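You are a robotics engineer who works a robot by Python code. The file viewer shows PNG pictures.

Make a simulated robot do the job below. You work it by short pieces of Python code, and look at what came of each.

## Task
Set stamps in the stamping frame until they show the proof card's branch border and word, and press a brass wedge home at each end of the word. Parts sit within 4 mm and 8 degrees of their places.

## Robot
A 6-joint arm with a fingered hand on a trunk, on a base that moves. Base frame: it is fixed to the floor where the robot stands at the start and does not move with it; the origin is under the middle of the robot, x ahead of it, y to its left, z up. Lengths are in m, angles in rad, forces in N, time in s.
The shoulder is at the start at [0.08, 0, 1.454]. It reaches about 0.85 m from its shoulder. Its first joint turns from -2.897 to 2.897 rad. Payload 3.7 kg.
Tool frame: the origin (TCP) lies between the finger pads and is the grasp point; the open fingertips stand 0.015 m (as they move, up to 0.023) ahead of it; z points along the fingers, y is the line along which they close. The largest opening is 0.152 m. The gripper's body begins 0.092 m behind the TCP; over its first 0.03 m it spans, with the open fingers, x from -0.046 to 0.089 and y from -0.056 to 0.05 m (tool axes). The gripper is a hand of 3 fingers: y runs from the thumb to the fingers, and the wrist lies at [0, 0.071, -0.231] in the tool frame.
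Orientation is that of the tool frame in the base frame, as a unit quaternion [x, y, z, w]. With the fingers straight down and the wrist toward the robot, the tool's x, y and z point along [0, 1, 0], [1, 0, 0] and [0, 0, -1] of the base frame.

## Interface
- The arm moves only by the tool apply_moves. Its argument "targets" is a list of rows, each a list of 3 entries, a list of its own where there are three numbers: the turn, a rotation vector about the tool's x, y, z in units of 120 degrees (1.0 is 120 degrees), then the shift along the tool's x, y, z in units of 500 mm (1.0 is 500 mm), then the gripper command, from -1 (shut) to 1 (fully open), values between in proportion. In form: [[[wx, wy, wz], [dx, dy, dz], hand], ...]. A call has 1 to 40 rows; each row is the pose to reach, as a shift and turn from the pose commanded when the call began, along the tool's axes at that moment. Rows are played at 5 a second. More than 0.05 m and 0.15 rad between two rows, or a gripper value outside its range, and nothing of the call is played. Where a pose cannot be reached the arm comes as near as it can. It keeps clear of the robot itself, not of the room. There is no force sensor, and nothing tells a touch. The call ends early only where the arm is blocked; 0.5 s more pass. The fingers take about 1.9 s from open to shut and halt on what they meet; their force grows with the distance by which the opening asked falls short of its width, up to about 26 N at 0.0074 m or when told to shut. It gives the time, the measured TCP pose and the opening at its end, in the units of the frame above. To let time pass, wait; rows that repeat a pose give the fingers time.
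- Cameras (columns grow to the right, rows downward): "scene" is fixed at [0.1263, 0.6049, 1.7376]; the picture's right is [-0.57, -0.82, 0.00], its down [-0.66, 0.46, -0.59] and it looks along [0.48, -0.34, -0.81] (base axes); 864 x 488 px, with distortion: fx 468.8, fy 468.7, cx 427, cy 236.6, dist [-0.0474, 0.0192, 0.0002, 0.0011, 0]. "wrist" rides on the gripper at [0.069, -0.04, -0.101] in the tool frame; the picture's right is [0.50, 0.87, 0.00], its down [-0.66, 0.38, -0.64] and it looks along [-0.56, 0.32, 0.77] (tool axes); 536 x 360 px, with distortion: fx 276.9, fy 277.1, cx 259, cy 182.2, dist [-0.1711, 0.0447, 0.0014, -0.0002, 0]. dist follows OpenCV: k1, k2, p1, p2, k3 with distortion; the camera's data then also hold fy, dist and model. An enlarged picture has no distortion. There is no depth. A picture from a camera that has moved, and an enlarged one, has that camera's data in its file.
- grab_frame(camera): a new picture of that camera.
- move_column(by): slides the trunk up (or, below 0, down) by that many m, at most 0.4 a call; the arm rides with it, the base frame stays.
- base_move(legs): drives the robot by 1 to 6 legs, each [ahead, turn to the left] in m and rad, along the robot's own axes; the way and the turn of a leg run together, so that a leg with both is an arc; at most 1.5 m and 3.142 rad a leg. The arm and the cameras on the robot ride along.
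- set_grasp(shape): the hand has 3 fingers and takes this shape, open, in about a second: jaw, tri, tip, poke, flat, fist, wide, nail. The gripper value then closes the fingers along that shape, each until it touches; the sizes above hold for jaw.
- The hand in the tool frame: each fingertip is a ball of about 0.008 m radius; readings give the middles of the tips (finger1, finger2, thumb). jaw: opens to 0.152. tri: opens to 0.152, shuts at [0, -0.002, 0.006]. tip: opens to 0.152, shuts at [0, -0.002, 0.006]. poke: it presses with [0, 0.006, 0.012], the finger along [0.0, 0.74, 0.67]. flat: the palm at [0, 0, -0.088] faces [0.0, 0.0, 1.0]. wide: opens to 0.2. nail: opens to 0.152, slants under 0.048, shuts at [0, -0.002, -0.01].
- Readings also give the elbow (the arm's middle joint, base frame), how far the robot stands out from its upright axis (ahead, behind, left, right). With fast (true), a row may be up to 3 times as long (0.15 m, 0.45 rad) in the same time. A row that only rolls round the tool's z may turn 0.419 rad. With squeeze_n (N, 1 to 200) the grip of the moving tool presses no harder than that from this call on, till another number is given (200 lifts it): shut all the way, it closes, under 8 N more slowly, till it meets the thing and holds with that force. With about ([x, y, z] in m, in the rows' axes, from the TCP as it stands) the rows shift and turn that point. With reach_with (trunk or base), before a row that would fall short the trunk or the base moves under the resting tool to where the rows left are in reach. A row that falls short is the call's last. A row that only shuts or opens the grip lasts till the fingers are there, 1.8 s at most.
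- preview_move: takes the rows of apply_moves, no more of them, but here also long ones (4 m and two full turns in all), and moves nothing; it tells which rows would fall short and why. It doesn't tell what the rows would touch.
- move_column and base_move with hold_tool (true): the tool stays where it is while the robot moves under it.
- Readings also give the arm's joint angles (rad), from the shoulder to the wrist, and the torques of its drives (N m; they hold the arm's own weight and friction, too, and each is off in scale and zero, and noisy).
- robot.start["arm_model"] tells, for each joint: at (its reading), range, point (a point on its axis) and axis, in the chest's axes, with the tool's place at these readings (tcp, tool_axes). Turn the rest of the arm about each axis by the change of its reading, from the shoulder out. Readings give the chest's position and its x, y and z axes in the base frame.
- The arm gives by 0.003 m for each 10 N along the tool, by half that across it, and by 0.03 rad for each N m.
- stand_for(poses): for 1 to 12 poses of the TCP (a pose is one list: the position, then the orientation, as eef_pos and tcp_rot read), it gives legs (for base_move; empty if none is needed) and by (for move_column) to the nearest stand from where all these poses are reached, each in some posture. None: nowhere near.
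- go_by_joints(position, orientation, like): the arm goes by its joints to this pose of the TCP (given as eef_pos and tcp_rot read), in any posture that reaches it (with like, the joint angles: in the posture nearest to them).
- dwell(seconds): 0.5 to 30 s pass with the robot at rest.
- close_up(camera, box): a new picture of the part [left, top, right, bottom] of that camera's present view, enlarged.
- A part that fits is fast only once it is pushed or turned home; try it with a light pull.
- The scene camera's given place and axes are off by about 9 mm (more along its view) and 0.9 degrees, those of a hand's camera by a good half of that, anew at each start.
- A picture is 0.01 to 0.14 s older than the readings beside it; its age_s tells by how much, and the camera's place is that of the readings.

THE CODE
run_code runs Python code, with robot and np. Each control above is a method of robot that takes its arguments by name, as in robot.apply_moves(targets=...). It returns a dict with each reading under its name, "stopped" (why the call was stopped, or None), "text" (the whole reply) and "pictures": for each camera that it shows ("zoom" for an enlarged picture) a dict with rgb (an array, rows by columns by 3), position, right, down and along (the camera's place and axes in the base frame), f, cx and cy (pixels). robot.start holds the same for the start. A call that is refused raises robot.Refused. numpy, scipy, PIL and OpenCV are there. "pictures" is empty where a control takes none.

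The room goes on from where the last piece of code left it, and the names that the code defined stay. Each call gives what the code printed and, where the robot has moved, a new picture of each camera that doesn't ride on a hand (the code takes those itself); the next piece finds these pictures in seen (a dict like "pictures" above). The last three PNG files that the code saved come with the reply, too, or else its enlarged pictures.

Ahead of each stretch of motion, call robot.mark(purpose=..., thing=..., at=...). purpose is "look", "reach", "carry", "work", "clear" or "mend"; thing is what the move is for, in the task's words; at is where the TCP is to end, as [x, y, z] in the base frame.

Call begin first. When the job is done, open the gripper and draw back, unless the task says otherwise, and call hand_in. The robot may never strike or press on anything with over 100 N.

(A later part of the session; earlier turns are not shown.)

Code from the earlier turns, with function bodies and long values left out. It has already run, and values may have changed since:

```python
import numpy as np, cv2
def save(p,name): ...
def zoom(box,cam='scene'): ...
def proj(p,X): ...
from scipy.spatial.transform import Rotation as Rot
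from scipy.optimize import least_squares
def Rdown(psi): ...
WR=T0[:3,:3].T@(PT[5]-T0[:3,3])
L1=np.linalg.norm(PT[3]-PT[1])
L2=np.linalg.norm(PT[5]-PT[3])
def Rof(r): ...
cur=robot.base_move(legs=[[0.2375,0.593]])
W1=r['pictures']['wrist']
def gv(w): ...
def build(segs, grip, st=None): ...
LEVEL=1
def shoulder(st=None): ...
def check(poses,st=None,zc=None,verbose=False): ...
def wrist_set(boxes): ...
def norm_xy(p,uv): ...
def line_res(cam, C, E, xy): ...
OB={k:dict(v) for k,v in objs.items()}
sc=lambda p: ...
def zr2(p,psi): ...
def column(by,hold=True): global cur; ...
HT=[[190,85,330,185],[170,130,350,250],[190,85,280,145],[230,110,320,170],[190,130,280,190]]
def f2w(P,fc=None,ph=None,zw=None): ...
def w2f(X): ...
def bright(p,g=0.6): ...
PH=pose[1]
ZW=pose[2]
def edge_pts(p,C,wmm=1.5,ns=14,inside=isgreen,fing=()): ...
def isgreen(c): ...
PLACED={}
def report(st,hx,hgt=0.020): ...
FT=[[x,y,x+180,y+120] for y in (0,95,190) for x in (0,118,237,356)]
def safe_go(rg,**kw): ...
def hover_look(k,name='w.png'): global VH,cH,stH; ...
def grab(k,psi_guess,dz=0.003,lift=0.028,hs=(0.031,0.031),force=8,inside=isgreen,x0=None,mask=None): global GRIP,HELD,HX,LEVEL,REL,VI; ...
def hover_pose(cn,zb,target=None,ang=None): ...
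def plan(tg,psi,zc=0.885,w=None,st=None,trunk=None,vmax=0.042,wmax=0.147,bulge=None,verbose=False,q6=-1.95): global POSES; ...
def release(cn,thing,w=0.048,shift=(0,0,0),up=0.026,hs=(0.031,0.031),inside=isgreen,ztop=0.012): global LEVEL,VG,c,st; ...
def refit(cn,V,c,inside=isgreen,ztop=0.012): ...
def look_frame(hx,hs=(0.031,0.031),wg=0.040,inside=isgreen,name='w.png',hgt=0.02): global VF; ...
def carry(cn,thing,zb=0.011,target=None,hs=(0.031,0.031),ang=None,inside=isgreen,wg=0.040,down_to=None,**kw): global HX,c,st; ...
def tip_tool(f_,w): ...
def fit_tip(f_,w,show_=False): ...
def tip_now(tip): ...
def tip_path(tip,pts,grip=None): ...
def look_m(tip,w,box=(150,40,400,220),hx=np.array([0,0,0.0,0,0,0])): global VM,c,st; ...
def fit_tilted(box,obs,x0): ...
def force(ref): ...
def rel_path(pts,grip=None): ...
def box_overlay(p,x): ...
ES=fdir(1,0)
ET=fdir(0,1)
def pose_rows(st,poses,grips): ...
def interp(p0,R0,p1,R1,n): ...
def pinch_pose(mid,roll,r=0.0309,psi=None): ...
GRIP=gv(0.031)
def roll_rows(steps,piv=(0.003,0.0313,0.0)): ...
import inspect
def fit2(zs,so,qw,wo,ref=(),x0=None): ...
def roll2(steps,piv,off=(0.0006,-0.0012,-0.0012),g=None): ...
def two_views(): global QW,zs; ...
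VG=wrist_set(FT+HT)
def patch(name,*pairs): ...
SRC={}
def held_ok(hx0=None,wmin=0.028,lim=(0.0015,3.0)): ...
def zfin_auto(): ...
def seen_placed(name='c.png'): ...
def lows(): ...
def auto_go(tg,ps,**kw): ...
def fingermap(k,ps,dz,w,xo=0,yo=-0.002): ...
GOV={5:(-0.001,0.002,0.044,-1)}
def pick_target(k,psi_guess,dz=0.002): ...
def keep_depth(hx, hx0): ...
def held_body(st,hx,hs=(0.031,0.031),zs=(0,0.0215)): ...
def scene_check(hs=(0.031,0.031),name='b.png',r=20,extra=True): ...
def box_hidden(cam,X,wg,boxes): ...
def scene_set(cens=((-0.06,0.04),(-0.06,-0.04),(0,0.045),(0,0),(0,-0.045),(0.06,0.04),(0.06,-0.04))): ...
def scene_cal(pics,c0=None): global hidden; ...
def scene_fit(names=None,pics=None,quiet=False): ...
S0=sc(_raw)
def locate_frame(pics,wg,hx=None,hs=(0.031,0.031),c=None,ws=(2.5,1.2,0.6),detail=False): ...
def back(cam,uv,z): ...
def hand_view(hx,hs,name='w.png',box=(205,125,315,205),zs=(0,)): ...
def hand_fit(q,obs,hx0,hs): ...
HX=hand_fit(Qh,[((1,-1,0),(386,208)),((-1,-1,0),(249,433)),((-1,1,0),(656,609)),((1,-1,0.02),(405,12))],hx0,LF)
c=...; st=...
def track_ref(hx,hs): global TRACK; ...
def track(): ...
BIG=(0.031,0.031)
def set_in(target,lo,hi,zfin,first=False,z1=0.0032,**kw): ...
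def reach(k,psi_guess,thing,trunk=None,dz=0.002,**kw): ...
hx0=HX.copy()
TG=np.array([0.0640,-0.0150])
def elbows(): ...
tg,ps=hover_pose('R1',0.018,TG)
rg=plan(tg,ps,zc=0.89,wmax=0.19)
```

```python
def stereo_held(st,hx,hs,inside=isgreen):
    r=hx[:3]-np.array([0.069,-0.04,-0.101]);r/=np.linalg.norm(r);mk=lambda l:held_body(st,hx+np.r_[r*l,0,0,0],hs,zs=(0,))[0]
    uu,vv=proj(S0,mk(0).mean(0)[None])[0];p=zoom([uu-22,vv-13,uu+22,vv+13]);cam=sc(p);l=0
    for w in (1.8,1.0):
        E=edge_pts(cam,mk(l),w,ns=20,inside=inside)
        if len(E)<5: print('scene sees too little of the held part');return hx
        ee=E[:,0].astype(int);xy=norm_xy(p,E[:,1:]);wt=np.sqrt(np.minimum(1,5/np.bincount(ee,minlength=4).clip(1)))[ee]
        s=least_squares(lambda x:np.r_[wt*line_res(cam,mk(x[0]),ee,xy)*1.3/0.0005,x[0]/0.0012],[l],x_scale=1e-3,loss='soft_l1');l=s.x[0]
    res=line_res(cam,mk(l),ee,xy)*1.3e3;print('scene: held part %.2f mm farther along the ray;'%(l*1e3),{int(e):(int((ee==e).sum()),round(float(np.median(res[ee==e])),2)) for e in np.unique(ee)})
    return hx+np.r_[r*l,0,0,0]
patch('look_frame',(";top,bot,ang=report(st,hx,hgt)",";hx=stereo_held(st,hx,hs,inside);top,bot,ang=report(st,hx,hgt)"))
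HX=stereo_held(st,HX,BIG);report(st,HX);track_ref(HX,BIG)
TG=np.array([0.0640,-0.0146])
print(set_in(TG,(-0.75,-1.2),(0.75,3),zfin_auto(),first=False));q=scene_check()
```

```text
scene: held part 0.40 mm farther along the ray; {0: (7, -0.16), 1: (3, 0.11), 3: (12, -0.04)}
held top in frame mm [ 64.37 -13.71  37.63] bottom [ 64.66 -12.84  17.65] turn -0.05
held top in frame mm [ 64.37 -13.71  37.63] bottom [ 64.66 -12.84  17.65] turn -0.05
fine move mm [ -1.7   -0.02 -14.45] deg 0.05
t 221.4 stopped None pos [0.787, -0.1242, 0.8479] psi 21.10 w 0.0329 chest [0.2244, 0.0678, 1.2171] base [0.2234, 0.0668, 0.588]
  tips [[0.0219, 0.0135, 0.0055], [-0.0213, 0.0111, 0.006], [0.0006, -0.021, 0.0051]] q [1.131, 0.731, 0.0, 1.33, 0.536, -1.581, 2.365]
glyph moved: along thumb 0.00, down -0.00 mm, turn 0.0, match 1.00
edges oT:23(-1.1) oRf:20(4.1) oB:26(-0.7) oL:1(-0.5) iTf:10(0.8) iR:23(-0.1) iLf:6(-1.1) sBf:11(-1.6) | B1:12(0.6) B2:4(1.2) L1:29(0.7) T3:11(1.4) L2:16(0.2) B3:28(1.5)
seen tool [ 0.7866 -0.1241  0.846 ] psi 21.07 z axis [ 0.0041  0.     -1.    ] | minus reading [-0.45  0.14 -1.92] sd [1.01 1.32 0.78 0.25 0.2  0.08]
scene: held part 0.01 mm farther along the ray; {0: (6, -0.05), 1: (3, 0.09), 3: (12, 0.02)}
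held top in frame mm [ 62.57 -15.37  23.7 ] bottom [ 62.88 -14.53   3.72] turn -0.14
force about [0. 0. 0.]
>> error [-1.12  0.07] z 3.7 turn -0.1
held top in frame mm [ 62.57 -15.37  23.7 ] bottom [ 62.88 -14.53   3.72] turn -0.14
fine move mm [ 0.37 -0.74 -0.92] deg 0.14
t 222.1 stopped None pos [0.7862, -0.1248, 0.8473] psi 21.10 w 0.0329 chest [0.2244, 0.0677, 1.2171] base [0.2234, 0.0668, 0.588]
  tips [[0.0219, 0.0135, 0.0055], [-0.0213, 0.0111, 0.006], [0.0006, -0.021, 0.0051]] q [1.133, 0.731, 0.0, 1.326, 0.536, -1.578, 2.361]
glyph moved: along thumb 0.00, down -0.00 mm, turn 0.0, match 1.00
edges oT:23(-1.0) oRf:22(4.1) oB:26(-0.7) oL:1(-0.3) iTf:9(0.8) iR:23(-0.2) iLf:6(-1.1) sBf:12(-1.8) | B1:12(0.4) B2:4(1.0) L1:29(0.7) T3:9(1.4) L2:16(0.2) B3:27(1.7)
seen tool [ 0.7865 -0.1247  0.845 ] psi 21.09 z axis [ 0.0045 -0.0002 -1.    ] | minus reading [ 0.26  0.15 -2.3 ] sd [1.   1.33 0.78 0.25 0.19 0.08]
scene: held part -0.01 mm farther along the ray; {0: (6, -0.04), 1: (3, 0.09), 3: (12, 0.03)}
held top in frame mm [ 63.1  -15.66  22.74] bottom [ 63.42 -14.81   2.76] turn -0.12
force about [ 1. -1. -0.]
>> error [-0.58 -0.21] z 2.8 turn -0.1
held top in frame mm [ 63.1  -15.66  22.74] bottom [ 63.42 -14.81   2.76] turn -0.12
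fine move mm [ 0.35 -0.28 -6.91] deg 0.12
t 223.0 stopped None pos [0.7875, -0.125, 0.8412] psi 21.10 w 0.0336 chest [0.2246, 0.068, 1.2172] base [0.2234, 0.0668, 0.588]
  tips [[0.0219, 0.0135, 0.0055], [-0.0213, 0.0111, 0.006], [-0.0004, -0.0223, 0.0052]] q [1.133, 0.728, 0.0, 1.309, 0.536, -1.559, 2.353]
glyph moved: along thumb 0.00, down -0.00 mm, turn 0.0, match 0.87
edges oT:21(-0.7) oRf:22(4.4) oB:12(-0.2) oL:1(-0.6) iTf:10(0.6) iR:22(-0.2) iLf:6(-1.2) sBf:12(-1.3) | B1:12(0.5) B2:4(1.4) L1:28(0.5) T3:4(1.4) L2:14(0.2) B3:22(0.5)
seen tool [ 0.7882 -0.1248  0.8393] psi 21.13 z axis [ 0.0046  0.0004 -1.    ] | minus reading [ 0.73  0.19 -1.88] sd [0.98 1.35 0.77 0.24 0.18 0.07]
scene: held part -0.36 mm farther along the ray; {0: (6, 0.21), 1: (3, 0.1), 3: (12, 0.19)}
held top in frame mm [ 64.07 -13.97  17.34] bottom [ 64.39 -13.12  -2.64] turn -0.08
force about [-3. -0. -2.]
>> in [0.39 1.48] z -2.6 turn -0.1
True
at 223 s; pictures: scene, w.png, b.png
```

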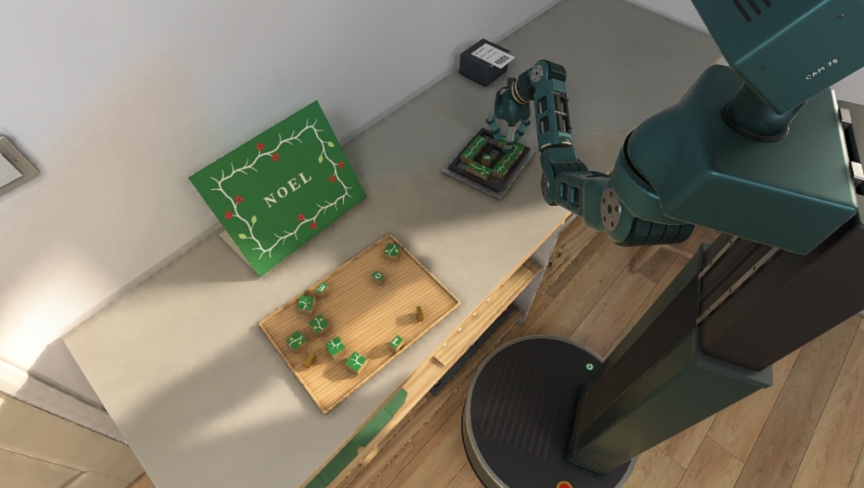

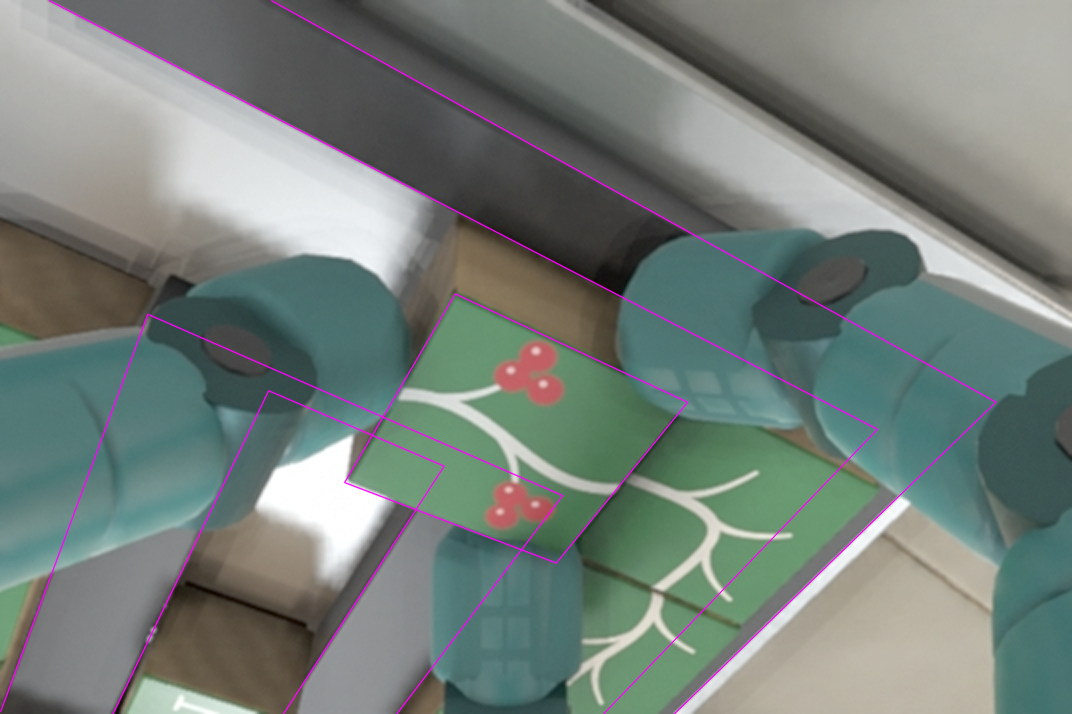

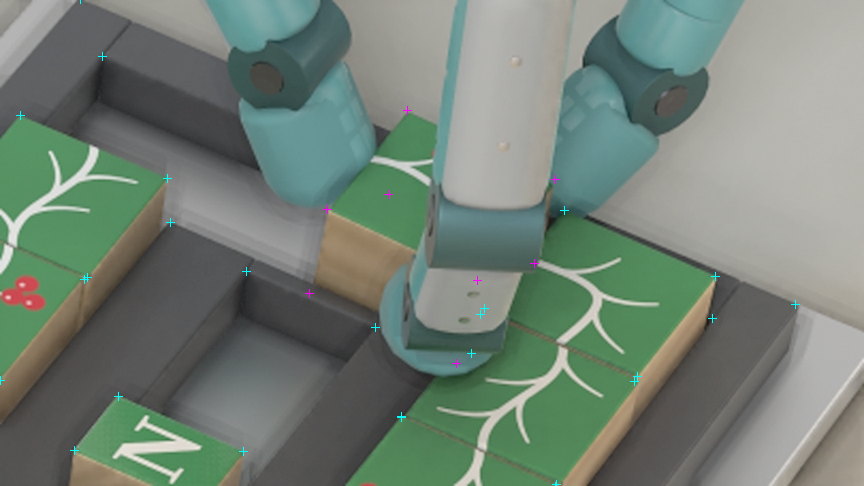

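```python
def release_rows(st,shift,w,up=0.028,w1=None):
    global LEVEL
    LEVEL=0;r1,_=build([(0,1,shift,0)],GRIP,st);g=gv(w);r2,_=build([(0,1,shift,0),(1,3,[0,0,up],0)],g,st);LEVEL=1
    if W1: r2[0][2]=r2[1][2]=gv(W1)
    return r1+r2,g
src=inspect.getsource(track).replace("r=least_squares(samp,d0,x_scale=[1e-4,1e-4,0.01],diff_step=None,jac=lambda d:np.stack([(samp(d+e)-samp(d-e))/(2*e.sum()) for e in np.diag([4e-5,4e-5,0.004])],1));d=r.x",
 "d=np.array(d0,float)\n    for it in range(8): d=d-np.linalg.lstsq(np.stack([(samp(d+e)-samp(d-e))/(2*e.sum()) for e in np.diag([4e-5,4e-5,0.004])],1),samp(d),rcond=None)[0]\n    r=type('r',(),dict(cost=0.5*np.sum(samp(d)**2)))")
SRC['track']=src;exec(src);track()
W1=0.041
release('R1','berry stamp',w=0.045);TRACK=None;refit('BR',VG,c,ztop=0.0118)
```

```text
glyph moved: along thumb 0.03, down 0.29 mm, turn 0.2, match 0.99
held top in frame mm [ 64.07 -13.97  17.34] bottom [ 64.39 -13.12  -2.64] turn -0.08
t 225.0 stopped None pos [0.7865, -0.126, 0.8667] psi 21.44 w 0.044 chest [0.2245, 0.0677, 1.2171] base [0.2233, 0.0667, 0.588]
  tips [[0.027, 0.0149, 0.0061], [-0.0282, 0.0161, 0.0062], [-0.0002, -0.0302, 0.0065]] q [1.134, 0.756, 0.0, 1.351, 0.541, -1.625, 2.381]
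edges oT:26(-1.2) oRf:35(3.3) oB:29(-0.1) oL:1(-0.6) iTf:14(0.2) iR:21(-0.4) iLf:6(-1.2) sBf:13(-1.0) | B1:13(0.3) B2:3(0.3) L1:27(0.5) T3:22(1.2) L2:20(0.5) B3:45(0.5)
seen tool [ 0.7871 -0.1256  0.8634] psi 21.65 z axis [ 0.0027  0.0009 -1.    ] | minus reading [ 0.6   0.43 -3.27] sd [0.96 1.2  0.75 0.24 0.19 0.08]
fit 0.7858 -0.1271 z 0.8347 ang 21.41 edges [63 74  0 69] med mm 0.018
R1 placed at mm [ 64.14 -16.59] turn -0.2 free fit [ 64.12 -16.59  11.77]
fit 0.7572 -0.1380 z 0.8357 ang -68.38 edges [ 0 34 27  1] med mm 0.011
BR placed at mm [ 63.11 -47.84] turn 0.0 free fit [ 63.71 -47.24  12.75]
at 225 s; pictures: scene, rel.png
```

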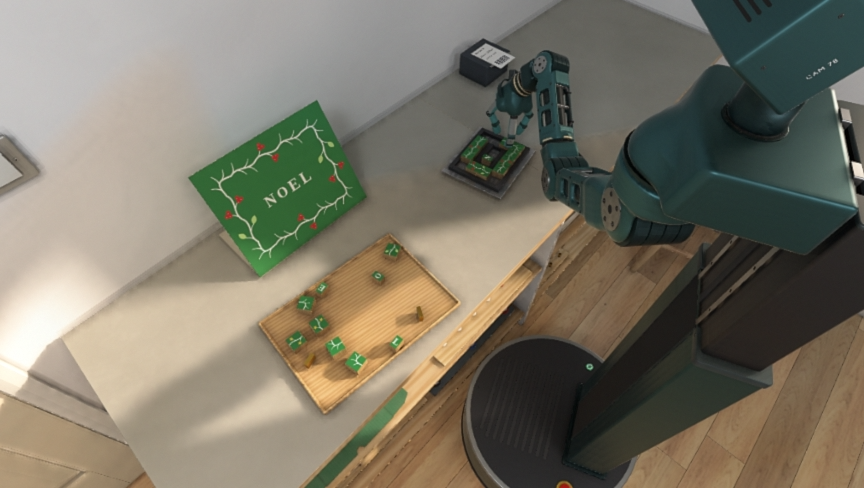

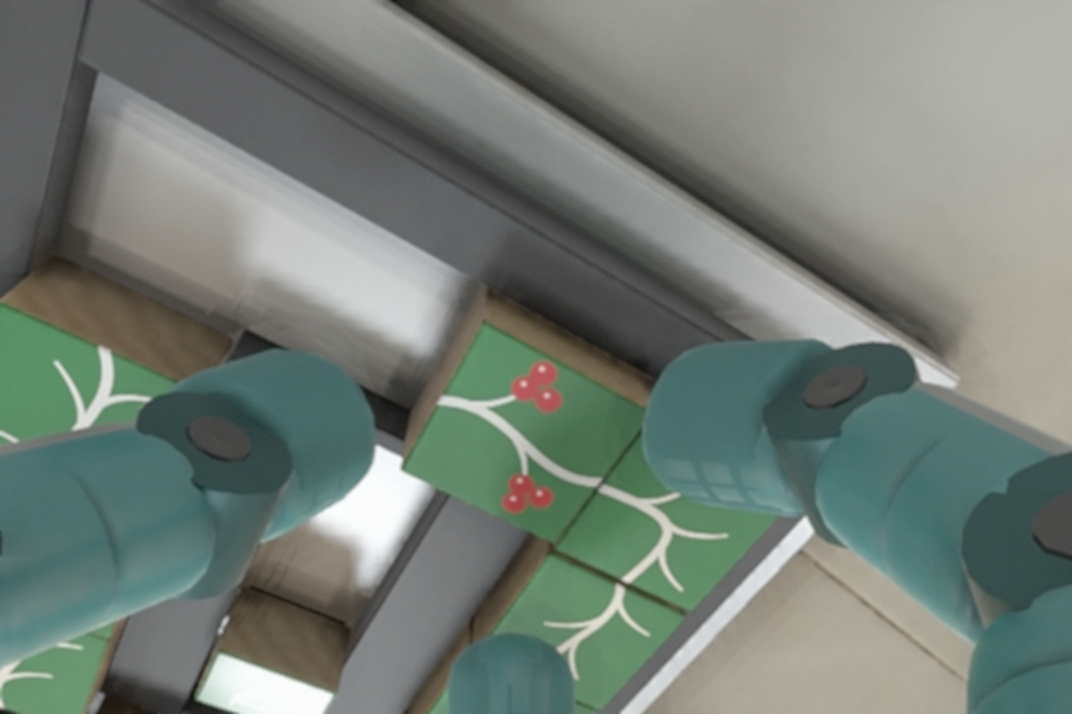

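```python
res=[]
for xo in (-0.001,0,0.001,0.0015):
  for yo in (-0.001,0,0.001,0.002,0.003):
    for da in (-3,-1.5,0,1.5,3):
        m=fingermap(3,136.3+da,0.003,0.044,xo,yo);own=min(v_ for k_,v_ in m.items() if k_.endswith('-3'))+2.3;oth=min([v_ for k_,v_ in m.items() if not k_.endswith('-3')]+[4])
        res.append((min(own,oth),xo,yo,da,m))
for r_ in sorted(res,key=lambda r:-r[0])[:8]: print(r_)
print(zr2([OB[3]['x'],OB[3]['y']],136.3),zr2(f2w([-0.064,-0.048,0])[:2],PH))
```

```text
(1.6999999999999997, -0.001, 0.002, -3, {'f1-3': 0.0, 'f2-2': 1.7, 'f2-3': -0.6})
(1.6999999999999997, -0.001, 0.003, -3, {'f1-3': 0.1, 'f2-2': 2.6, 'f2-3': -0.6})
(1.6999999999999997, 0, 0.003, -1.5, {'f1-3': -0.6, 'f2-2': 2.0, 'f2-3': 0.1})
(1.4, -0.001, 0.003, -1.5, {'f1-3': 0.4, 'f2-2': 1.9, 'f2-3': -0.9})
(1.4, 0, 0.003, -3, {'f1-3': -0.9, 'f2-2': 2.8, 'f2-3': 0.4})
(1.3, 0, 0.003, 0, {'f1-3': -0.2, 'f2-2': 1.3, 'f2-3': -0.2})
(1.2999999999999998, 0, 0.002, -3, {'f1-3': -1.0, 'f2-2': 1.9, 'f2-3': 0.4})
(1.1, 0, 0.002, -1.5, {'f1-3': -0.6, 'f2-2': 1.1, 'f2-3': 0.1})
((np.float64(1.13), np.float64(1.23)), 1) ((np.float64(1.18), np.float64(1.48)), 1)
at 225 s; pictures: none, as the robot has not moved
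```

```python
print('card foot',back(S0,(262,277),0.802),back(S0,(367,197),0.802))
GOV[3]=(0,0.0025,0.044,-1.5)
reach(3,136,'corner stamp',dz=0.003);SP=scene_fit();seen_placed()
```

```text
card foot [0.7967 0.5986 0.802 ] [0.8635 0.2765 0.802 ]
grasp 3 (0, 0.0025, 0.044, -1.5) {'f1-3': -0.6, 'f2-2': 1.6, 'f2-3': 0.1}
turn 113 bulge 0.05 max lean 0 (end need 0) step 0.042 0.132 rows 21 maxD 0.585 qmin [-0.16  0.68  0.78  0.54 -1.92  1.69] qmax [ 1.14  1.01  1.58  0.74 -1.63  2.39] maxdq 0.19
t 229.7 stopped None pos [0.6601, 0.5496, 0.8563] psi 134.92 w 0.0449 chest [0.2243, 0.0679, 1.2171] base [0.2234, 0.0668, 0.588]
  tips [[0.027, 0.0149, 0.0061], [-0.0282, 0.0161, 0.0062], [-0.0001, -0.0314, 0.0059]] q [-0.159, 1.026, 0.0, 0.742, 0.717, -1.752, 1.674]
seen tool [0.6617 0.5497 0.8567] psi 135.04 z axis [-0.0098 -0.0007 -1.    ] | minus reading [1.6442 0.054  0.3555] | stamps {2: 108, 3: 111, 8: 54, 9: 41, 13: 8, 19: 3, 1: 45, 6: 20} med 0.12
fit 0.6622 0.5470 z 0.8319 ang 46.28 edges [20 26 38 27] med mm 0.034
  moved by mm 0.01 0.01 deg -0.0
T1 [-32.74  47.96] turn 0.8 [51  4 42 39] 
B1 [-33.78 -48.05] turn 0.9 [51 37 34 56] 
B2 [ -1.36 -47.75] turn -0.2 [ 0 47 36 61] 
L1 [-63.71 -16.95] turn 0.2 [ 4 56 43 42] 
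T2 not seen
T3 [30.29 47.9 ] turn 0.6 [31 30 49  0] 
L2 [-63.9   14.76] turn 0.4 [48 64  2 38] 
B3 not seen
N [-16.7   -0.25] turn 0.2 [56 70 76 71] 
BR [ 62.75 -48.63] turn -0.1 [21 27 13  0] 
R1 [ 63.94 -16.9 ] turn -0.1 [45 28  0 52]
at 230 s; pictures: scene, w.png, c.png
```

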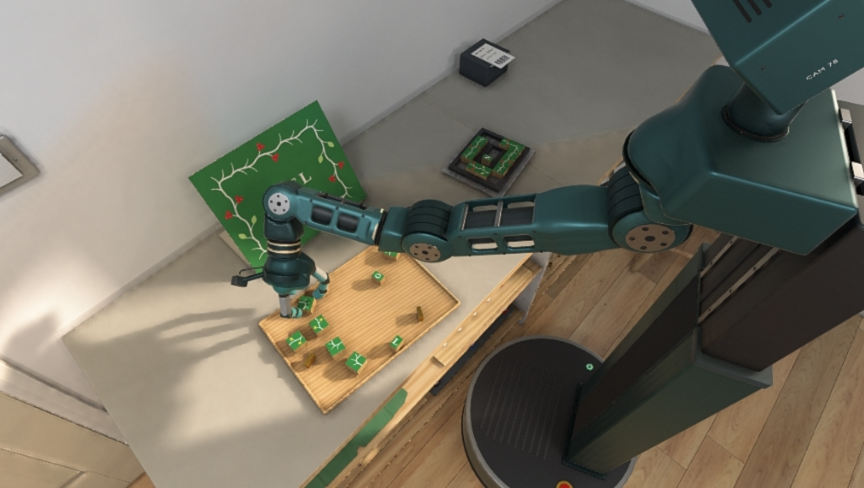

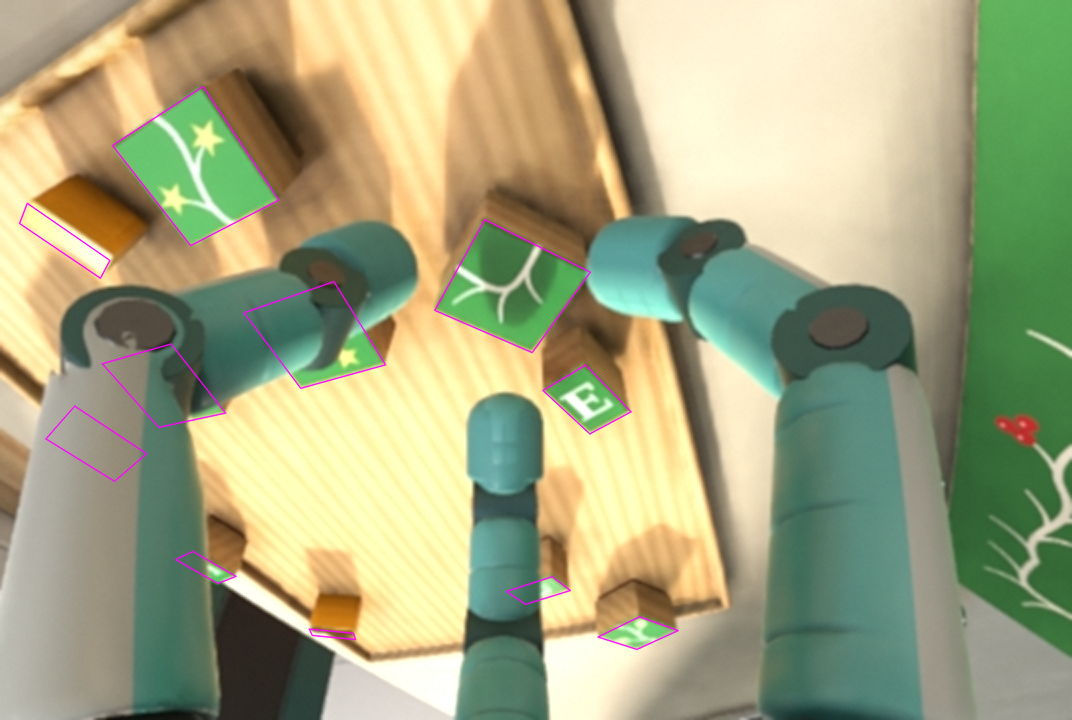

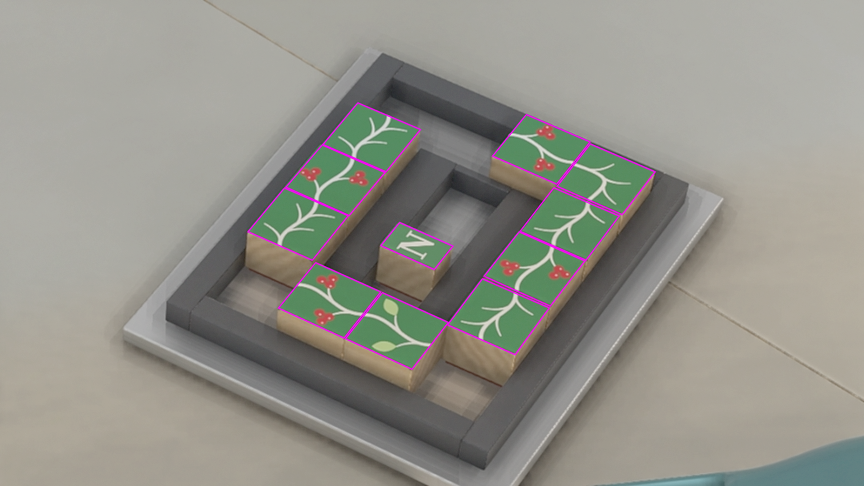

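```python
grab(3,136,dz=0.003,force=8,x0=[0.0005,0.002,0.001,0,0,0.02]);held_ok();hx0=HX.copy()
MOVING={'B1','L1','B2','L2','B3'}
TG=np.array([-0.0665,-0.0497])
carry('BL','corner stamp',zb=0.018,target=TG);held_ok(hx0);track_ref(HX,BIG);q=scene_check()
```

```text
grasp 3 (0, 0.0025, 0.044, -1.5) {'f1-3': -0.6, 'f2-2': 1.6, 'f2-3': 0.1}
down mm [ -1.3   -0.84 -21.74] deg -0.27
t 232.7 stopped None pos [0.6591, 0.5493, 0.8636] psi 134.52 w 0.0309 chest [0.2243, 0.0679, 1.2171] base [0.2234, 0.0668, 0.588]
  tips [[0.0226, 0.0125, 0.0052], [-0.0216, 0.0131, 0.0047], [-0.0003, -0.0185, 0.0043]] q [-0.159, 1.009, 0.0, 0.806, 0.723, -1.78, 1.71]
held mm [0.64 3.85 1.95] tilt/yaw deg [ 1.02  1.07 -1.1 ] edges [39 57 19 27] med mm 0.012
design heading minus hand heading 91.1
turn -114 bulge 0.05 max lean 0 (end need 0) step 0.041 0.144 rows 19 maxD 0.582 qmin [-0.16  0.45  0.81  0.48 -1.93  1.72] qmax [ 0.99  1.01  1.97  0.73 -1.79  2.66] maxdq 0.20
t 236.8 stopped None pos [0.7091, -0.0176, 0.8651] psi 20.36 w 0.0308 chest [0.2243, 0.0677, 1.2171] base [0.2234, 0.0668, 0.588]
  tips [[0.0208, 0.0115, 0.0046], [-0.0206, 0.0121, 0.005], [-0.0002, -0.0176, 0.0047]] q [0.993, 0.452, 0.0, 1.953, 0.478, -1.829, 2.637]
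held mm [0.74 3.99 2.13] tilt/yaw deg [ 1.28  0.74 -0.84] edges [38 57 35 26] med mm 0.013
edges oT:10(-1.6) oB:28(0.2) oL:34(0.5) iTf:6(-0.0) iLf:6(-2.3) | T1:21(1.1) N:36(1.3)
seen tool [ 0.7093 -0.0167  0.8638] psi 20.65 z axis [ 0.0001 -0.0035 -1.    ] | minus reading [ 0.23  0.89 -1.34] sd [1.6  1.22 0.93 0.2  0.21 0.14]
scene: held part 0.93 mm farther along the ray; {0: (4, 0.21), 2: (8, -0.39), 3: (9, 0.3)}
held top in frame mm [-66.45 -51.28  38.11] bottom [-66.12 -50.86  18.11] turn -0.12
at 237 s; pictures: scene, w.png, b.png
```

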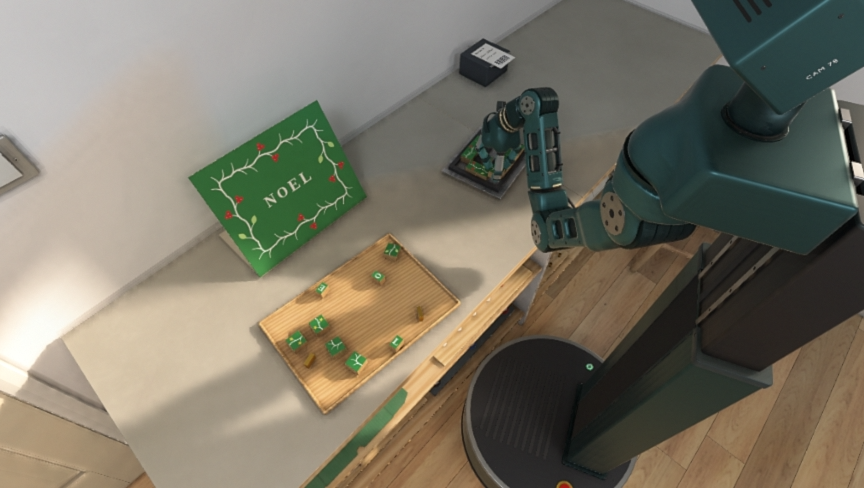

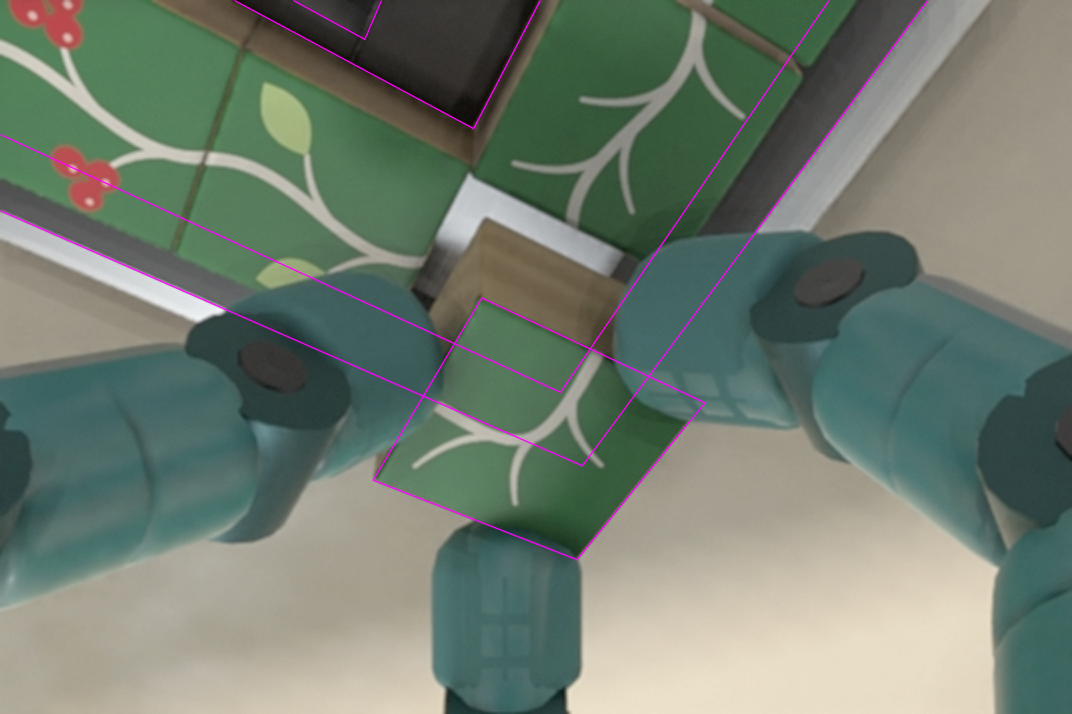

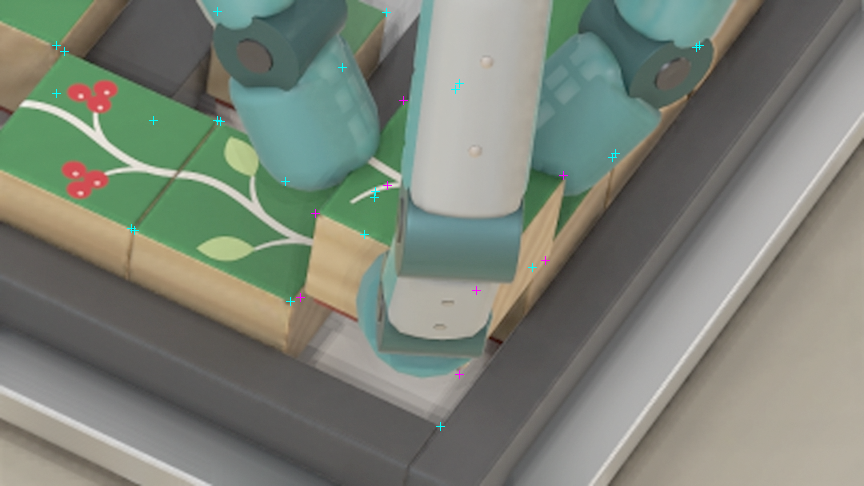

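```python
src=inspect.getsource(locate_frame).replace("if n in MOVING: continue","if n in SKIP: continue").replace("                    Xe=back(cam,row[1:],o['z'])","                    ev=C[(int(row[0])+1)%4]-C[int(row[0])]\n                    if n in MOVING and abs(ev@(ET if n in ('L1','L2','R1','R2') else ES))<0.01: continue\n                    Xe=back(cam,row[1:],o['z'])")
SRC['locate_frame']=src;exec(src);SKIP=set()
patch('release',("MOVING.add(cn);","SKIP.add(cn);"),("MOVING.clear()","SKIP.clear();MOVING.clear()"))
def part_pose(s,t,z,a=0,b=0,pl=0,yaw=0,hgt=0.020):
    # TCP pose that puts the held part's bottom centre at (s,t,z) mm with its far side a deg and its right side b deg up
    Rh=Rot.from_rotvec(ES*np.radians(a)-ET*np.radians(b)).as_matrix()@Rdown(np.radians(PH+pl+yaw));R=Rh@cv2.Rodrigues(HX[3:6])[0].T
    return f2w(np.array([s,t,z])*1e-3)-Rh[:,2]*hgt-R@HX[:3],R
def part_state(p=None,R=None,hs=BIG,hgt=0.020,quiet=False):
    if p is None: p,R=np.array(st['eef_pos']),Rof(st)
    s_=dict(eef_pos=p,tcp_rot=Rot.from_matrix(R).as_quat());B=np.array([w2f(x) for x in held_body(s_,HX,hs,zs=(hgt,))[0]])*1e3;Rh=R@cv2.Rodrigues(HX[3:6])[0];n=-Rh[:,2];y=-Rh[:,1]
    a=np.degrees(np.arctan2(-n@ET,n[2]));b=np.degrees(np.arctan2(-n@ES,n[2]));cen=B.mean(0);tips={nm:np.round(w2f(p+R@np.array(tp))*1e3-[0,0,7.5],1).tolist() for nm,tp in zip(['f1','f2','th'],cur['fingertips'])}
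    Q=Rot.from_rotvec(ES*np.radians(a)-ET*np.radians(b)).as_matrix();y=Q.T@y;yaw=(np.degrees(np.arctan2(y[1],y[0]))-PH+45)%90-45
    if not quiet: print('bottom',np.round(cen,2),'far up %.1f right up %.1f turn %.1f'%(a,b,yaw),'\n  corners',np.round(B,1).tolist(),'\n  tips low',tips)
    return cen,a,b,yaw,tips
def part_rows(way,pl=0,hgt=0.020):
    poses=[part_pose(*w[:5],pl=pl,yaw=w[5] if len(w)>5 else 0,hgt=hgt) for w in way];check([(p,0,R) for p,R in poses]);return pose_rows(st,poses,[GRIP]*len(poses))
def part_go(way,pl=0,hs=BIG,wg=0.040,hgt=0.020,inside=isgreen):
    global c,st,HX
    hx0=HX.copy();tq=cur['joint torques'];safe_go((part_rows(way,pl,hgt),GRIP));c,st,HX=look_frame(HX,hs,wg=wg,inside=inside,hgt=hgt);force(tq);part_state(hs=hs,hgt=hgt);scene_check(hs);held_ok(hx0,min(hs)-0.005)
c,st=locate_frame(VF[1:13],0.04,HX);HX=stereo_held(st,HX,BIG);track_ref(HX,BIG);part_state()
part_state(*part_pose(-63.2,-47.2,6.2,5,7.5));part_state(*part_pose(-63.2,-47.2,0,5,7.5))
part_go([(-66.2,-50.4,14,0,0),(-66.2,-50.0,8,0,0),(-66.0,-49.6,4.8,0,0),(-64.0,-47.7,4.6,0,0),(-62.2,-46.0,4.6,0,0),(-62.2,-46.0,4.6,0,0),(-62.8,-46.7,5.4,2.5,3.8),(-63.2,-47.2,6.2,5,7.5)])
```

```text
edges oT:10(-1.2) oB:27(-0.7) oL:34(0.1) iTf:6(0.6) iLf:6(-2.5) | T1:21(3.2) B1:26(1.0) B2:23(1.6) L1:12(0.7) L2:40(0.4) B3:5(1.0) N:34(2.5)
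seen tool [ 0.7089 -0.0168  0.8635] psi 20.59 z axis [ 0.0036 -0.0012 -1.    ] | minus reading [-0.18  0.77 -1.56] sd [1.52 1.13 0.81 0.17 0.2  0.14]
scene: held part -0.44 mm farther along the ray; {0: (4, -0.06), 2: (9, -0.11), 3: (9, 0.05)}
bottom [-65.95 -51.05  18.22] far up 1.4 right up 0.9 turn -0.2 
  corners [[-81.4, -35.5, 18.4], [-50.4, -35.6, 18.9], [-50.5, -66.6, 18.1], [-81.5, -66.5, 17.6]] 
  tips low {'f1': [-46.1, -59.3, 28.5], 'f2': [-87.6, -59.2, 28.0], 'th': [-66.6, -29.8, 28.5]}
bottom [-63.2 -47.2   6.2] far up 5.0 right up 7.5 turn 0.0 
  corners [[-78.7, -31.7, 5.5], [-47.9, -31.8, 9.6], [-47.7, -62.7, 6.9], [-78.5, -62.6, 2.8]] 
  tips low {'f1': [-45.5, -56.6, 18.1], 'f2': [-86.6, -56.3, 12.9], 'th': [-66.0, -27.1, 17.5]}
bottom [-63.2 -47.2  -0. ] far up 5.0 right up 7.5 turn 0.0 
  corners [[-78.7, -31.7, -0.7], [-47.9, -31.8, 3.4], [-47.7, -62.7, 0.7], [-78.5, -62.6, -3.4]] 
  tips low {'f1': [-45.5, -56.6, 11.9], 'f2': [-86.6, -56.3, 6.7], 'th': [-66.0, -27.1, 11.3]}
rows 8 maxD 0.419 qmin [ 0.97  0.35  1.87  0.42 -1.83  2.56] qmax [ 0.99  0.46  2.03  0.47 -1.7   2.63] maxdq 0.08
t 238.9 stopped None pos [0.7107, -0.0149, 0.8533] psi 21.11 w 0.0298 chest [0.2245, 0.0676, 1.2171] base [0.2234, 0.0668, 0.588]
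  tips [[0.0208, 0.0115, 0.0046], [-0.0206, 0.0121, 0.005], [0.0, -0.0169, 0.0054]] q [0.965, 0.358, 0.0, 2.032, 0.424, -1.707, 2.564]
glyph moved: along thumb -0.02, down 0.36 mm, turn 0.5, match 0.99
edges oT:11(-1.4) oB:31(-0.8) oL:21(-0.0) iTf:6(0.6) iLf:9(-2.9) | T1:25(3.0) B1:24(3.5) B2:22(1.2) L1:14(0.7) L2:28(0.8) B3:7(0.6) N:37(0.9)
seen tool [ 0.712  -0.015   0.8509] psi 21.28 z axis [ 0.1051 -0.0812 -0.9911] | minus reading [ 1.33 -0.1  -2.42] sd [1.64 1.11 0.75 0.16 0.2  0.13]
scene: held part -0.23 mm farther along the ray; {0: (6, -0.1), 2: (7, 0.17), 3: (10, -0.12)}
held top in frame mm [-66.36 -47.72  25.21] bottom [-63.82 -45.92   5.46] turn 0.21
force about [-1. -1. -2.]
bottom [-63.82 -45.92   5.46] far up 5.2 right up 7.3 turn -0.1 
  corners [[-79.3, -30.4, 4.9], [-48.5, -30.6, 8.8], [-48.4, -61.5, 6.0], [-79.1, -61.2, 2.1]] 
  tips low {'f1': [-46.2, -55.3, 17.5], 'f2': [-87.3, -55.3, 12.3], 'th': [-66.6, -26.7, 16.3]}
at 239 s; pictures: scene, w.png, b.png
```

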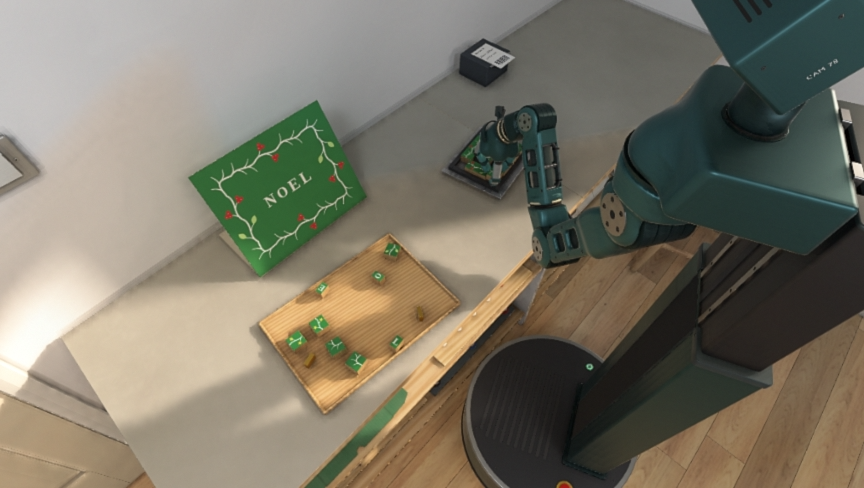

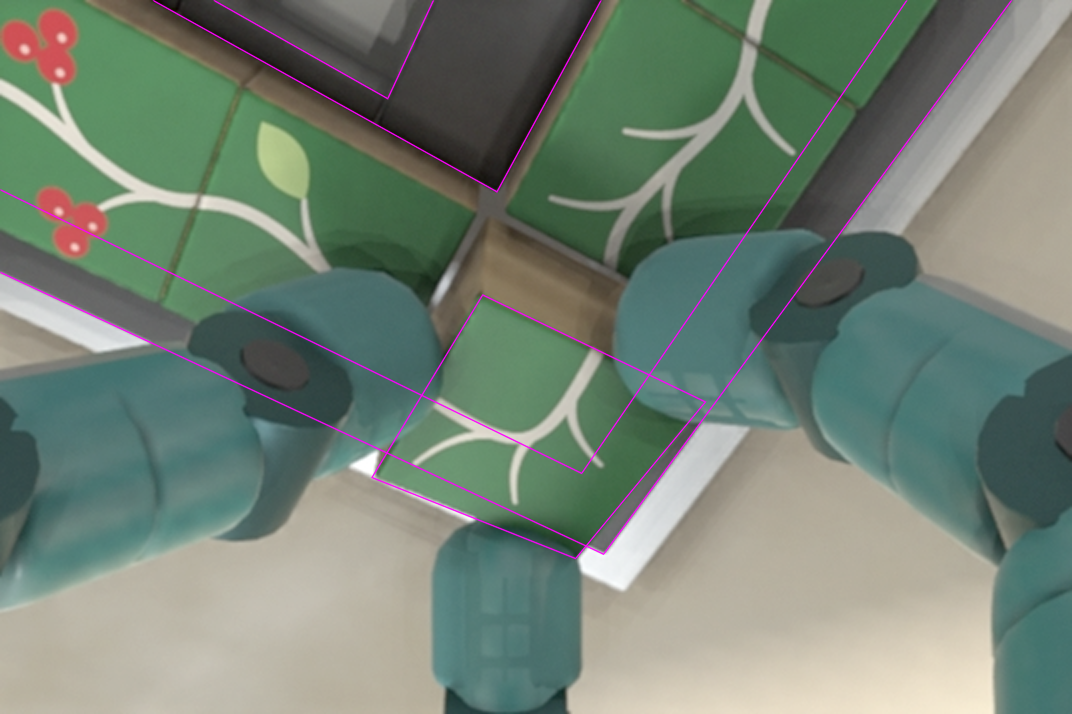

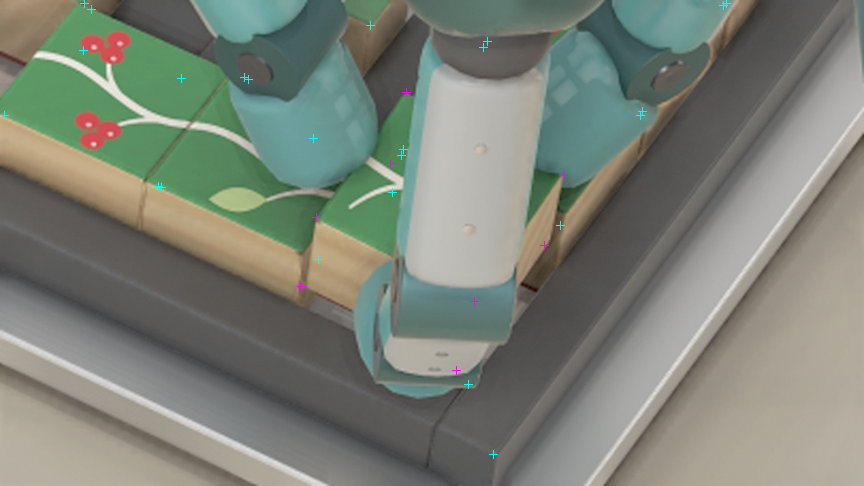

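```python
part_go([(-63.4,-47.0,4.6,5.2,7.4),(-63.3,-47.3,2.3,5.2,7.4),(-63.3,-47.3,0.6,5.2,7.4)])
```

```text
rows 3 maxD 0.385 qmin [ 0.97  0.34  2.02  0.43 -1.7   2.55] qmax [ 0.97  0.35  2.03  0.43 -1.69  2.55] maxdq 0.01
t 239.8 stopped None pos [0.7105, -0.0167, 0.8483] psi 20.95 w 0.0298 chest [0.2243, 0.0678, 1.2171] base [0.2234, 0.0668, 0.588]
  tips [[0.0208, 0.0115, 0.0046], [-0.0206, 0.0121, 0.005], [0.0, -0.0169, 0.0054]] q [0.97, 0.349, 0.0, 2.025, 0.426, -1.695, 2.555]
glyph moved: along thumb -0.03, down 0.35 mm, turn 0.5, match 0.99
edges oT:11(-1.6) oB:29(-0.7) oL:21(-0.1) iTf:6(0.5) iLf:9(-3.0) | T1:23(3.2) B1:24(3.8) B2:23(1.4) L1:13(0.7) L2:26(0.7) B3:7(0.6) N:40(0.9)
seen tool [ 0.711  -0.0166  0.8459] psi 21.18 z axis [ 0.1039 -0.0799 -0.9914] | minus reading [ 0.52  0.12 -2.35] sd [1.63 1.08 0.74 0.14 0.19 0.12]
scene: held part -0.29 mm farther along the ray; {0: (10, 0.06), 2: (7, 0.12), 3: (10, -0.03)}
held top in frame mm [-65.26 -49.22  20.34] bottom [-62.75 -47.43   0.57] turn 0.09
force about [ 0.  2. -0.]
bottom [-62.75 -47.43   0.57] far up 5.2 right up 7.2 turn -0.2 
  corners [[-78.1, -31.8, 0.0], [-47.4, -32.1, 3.9], [-47.3, -63.0, 1.1], [-78.1, -62.7, -2.8]] 
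  tips low {'f1': [-45.1, -56.9, 12.5], 'f2': [-86.2, -56.8, 7.4], 'th': [-65.5, -28.2, 11.3]}
at 240 s; pictures: scene, w.png, b.png
```

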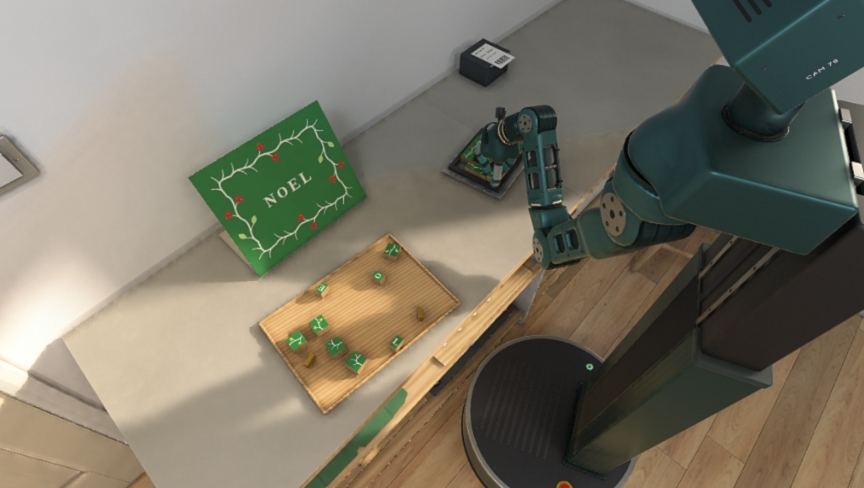

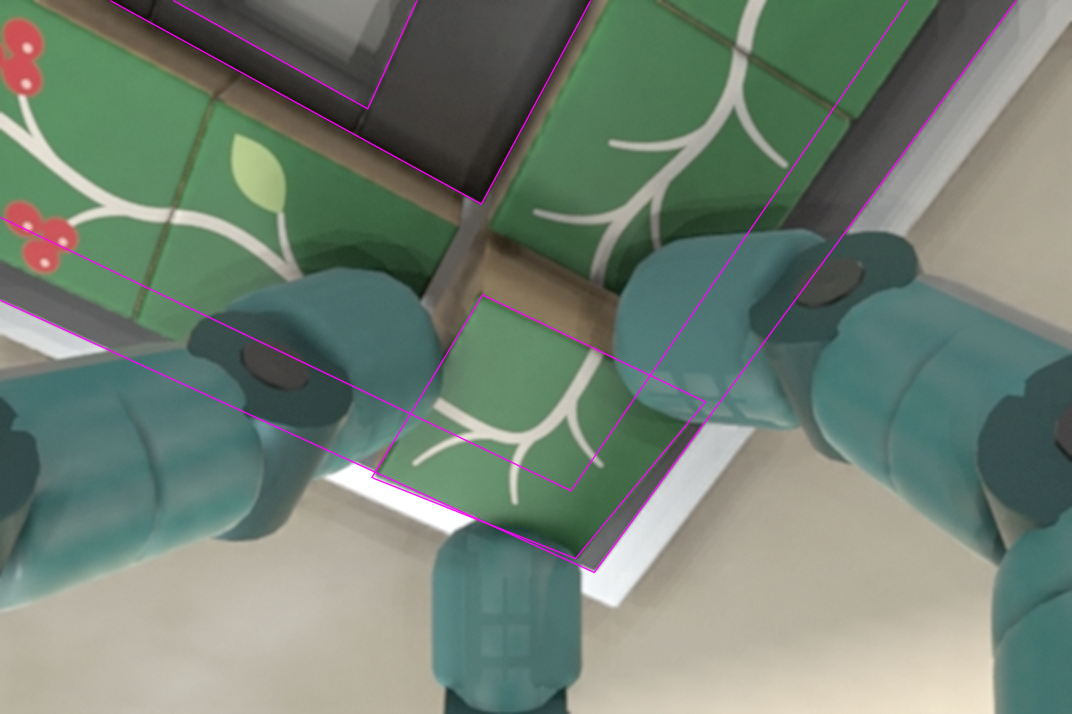

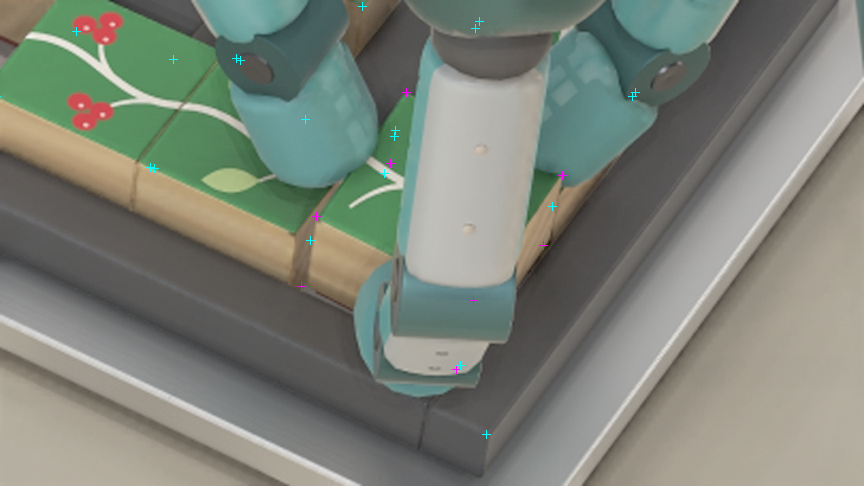

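```python
def tilt_release(cn,thing,way,pl=0,hs=BIG,ws=(0.036,0.041,0.045),up=0.026,hgt=0.020,inside=isgreen,ztop=0.0118):
    global c,st,VG,TRACK
    poses=[part_pose(*w[:5],pl=pl,yaw=w[5] if len(w)>5 else 0,hgt=hgt) for w in way];p,R=poses[-1];G=[GRIP]*len(poses);R1=Rdown(np.radians(PH+pl))
    poses+=[(p,R),(p,R),(p+[0,0,0.006],R)]+interp(p+[0,0,0.006],R,p+[0,0,up+0.002],R1,3);G+=[gv(ws[0]),gv(ws[1]),gv(ws[1])]+[gv(ws[2])]*3
    robot.mark(purpose='clear',thing=thing,at=list(map(float,poses[-1][0])));safe_go((pose_rows(st,poses,G),G[-1]));TRACK=None
    X=f2w(np.array(way[-1][:3])*1e-3);PLACED[cn]=dict(x=X[0],y=X[1],ang=PH+pl,a=hs[0],b=hs[1],z=ZW+ztop)
    SKIP.add(cn);VG=wrist_set(FT+HT);c,st=locate_frame(VG[1:13],ws[2]);SKIP.clear()
    save(cv2.resize(bright(zoom([130,20,390,220],'wrist'),0.7)['rgb'],None,fx=2,fy=2,interpolation=cv2.INTER_CUBIC),'rel.png')
    uu,vv=proj(S0,X[None]+[0,0,0.005])[0];save(bright(zoom([uu-22,vv-13,uu+22,vv+13]),0.65),'b.png')
    for n in [cn]+sorted(MOVING):
        try: refit(n,VG,c,inside if n==cn else isgreen,ztop if n==cn else 0.0118)
        except Exception as e: print(n,'no refit',e)
MOVING={'B1','L1','B2','L2'}
tilt_release('BL','corner stamp',[(-63.6,-48.0,0.6,5.2,7.3),(-64.0,-48.2,0.6,5.2,7.3)])
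```

```text
t 242.4 stopped None pos [0.7092, -0.0151, 0.8755] psi 21.35 w 0.0447 chest [0.2243, 0.0677, 1.2171] base [0.2234, 0.0668, 0.588]
  tips [[0.0263, 0.0158, 0.0064], [-0.0258, 0.015, 0.0063], [0.0004, -0.0305, 0.0054]] q [0.986, 0.48, 0.0, 1.96, 0.482, -1.864, 2.644]
edges oT:9(-1.6) oB:34(-0.7) oL:58(0.0) iTf:6(0.1) iLf:7(-2.0) | T1:21(0.7) B1:25(3.7) B2:20(1.4) L1:9(0.2) L2:40(0.8) B3:5(0.3) N:29(1.9)
seen tool [ 0.7099 -0.0153  0.874 ] psi 21.41 z axis [-0.0036 -0.0055 -1.    ] | minus reading [ 0.71 -0.19 -1.53] sd [1.33 1.23 0.85 0.21 0.19 0.15]
fit 0.7107 -0.0198 z 0.8340 ang 18.75 edges [58 49 74 84] med mm 0.050
BL placed at mm [-63.02 -46.69] turn -3.0 free fit [-63.33 -46.88  11.11]
fit 0.7336 -0.0795 z 0.8345 ang -68.09 edges [ 0 17  1 17] med mm 0.009
B1 placed at mm [  1.31 -47.18] turn 0.5 free fit [  0.58 -47.56  11.56]
fit 0.7337 -0.0798 z 0.8344 ang -68.05 edges [ 0 18  2 17] med mm 0.013
B2 placed at mm [  1.29 -47.49] turn 0.4 free fit [  0.91 -47.58  11.5 ]
fit 0.7412 -0.0072 z 0.8345 ang 22.15 edges [ 3 17 52 10] med mm 0.031
L1 placed at mm [-63.73 -13.85] turn 0.6 free fit [-63.82 -13.88  11.6 ]
fit 0.7704 0.0045 z 0.8344 ang 22.06 edges [26 27  2 43] med mm 0.032
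L2 placed at mm [-63.79  17.47] turn 0.5 free fit [-63.96  17.57  11.45]
at 242 s; pictures: scene, rel.png, b.png
```

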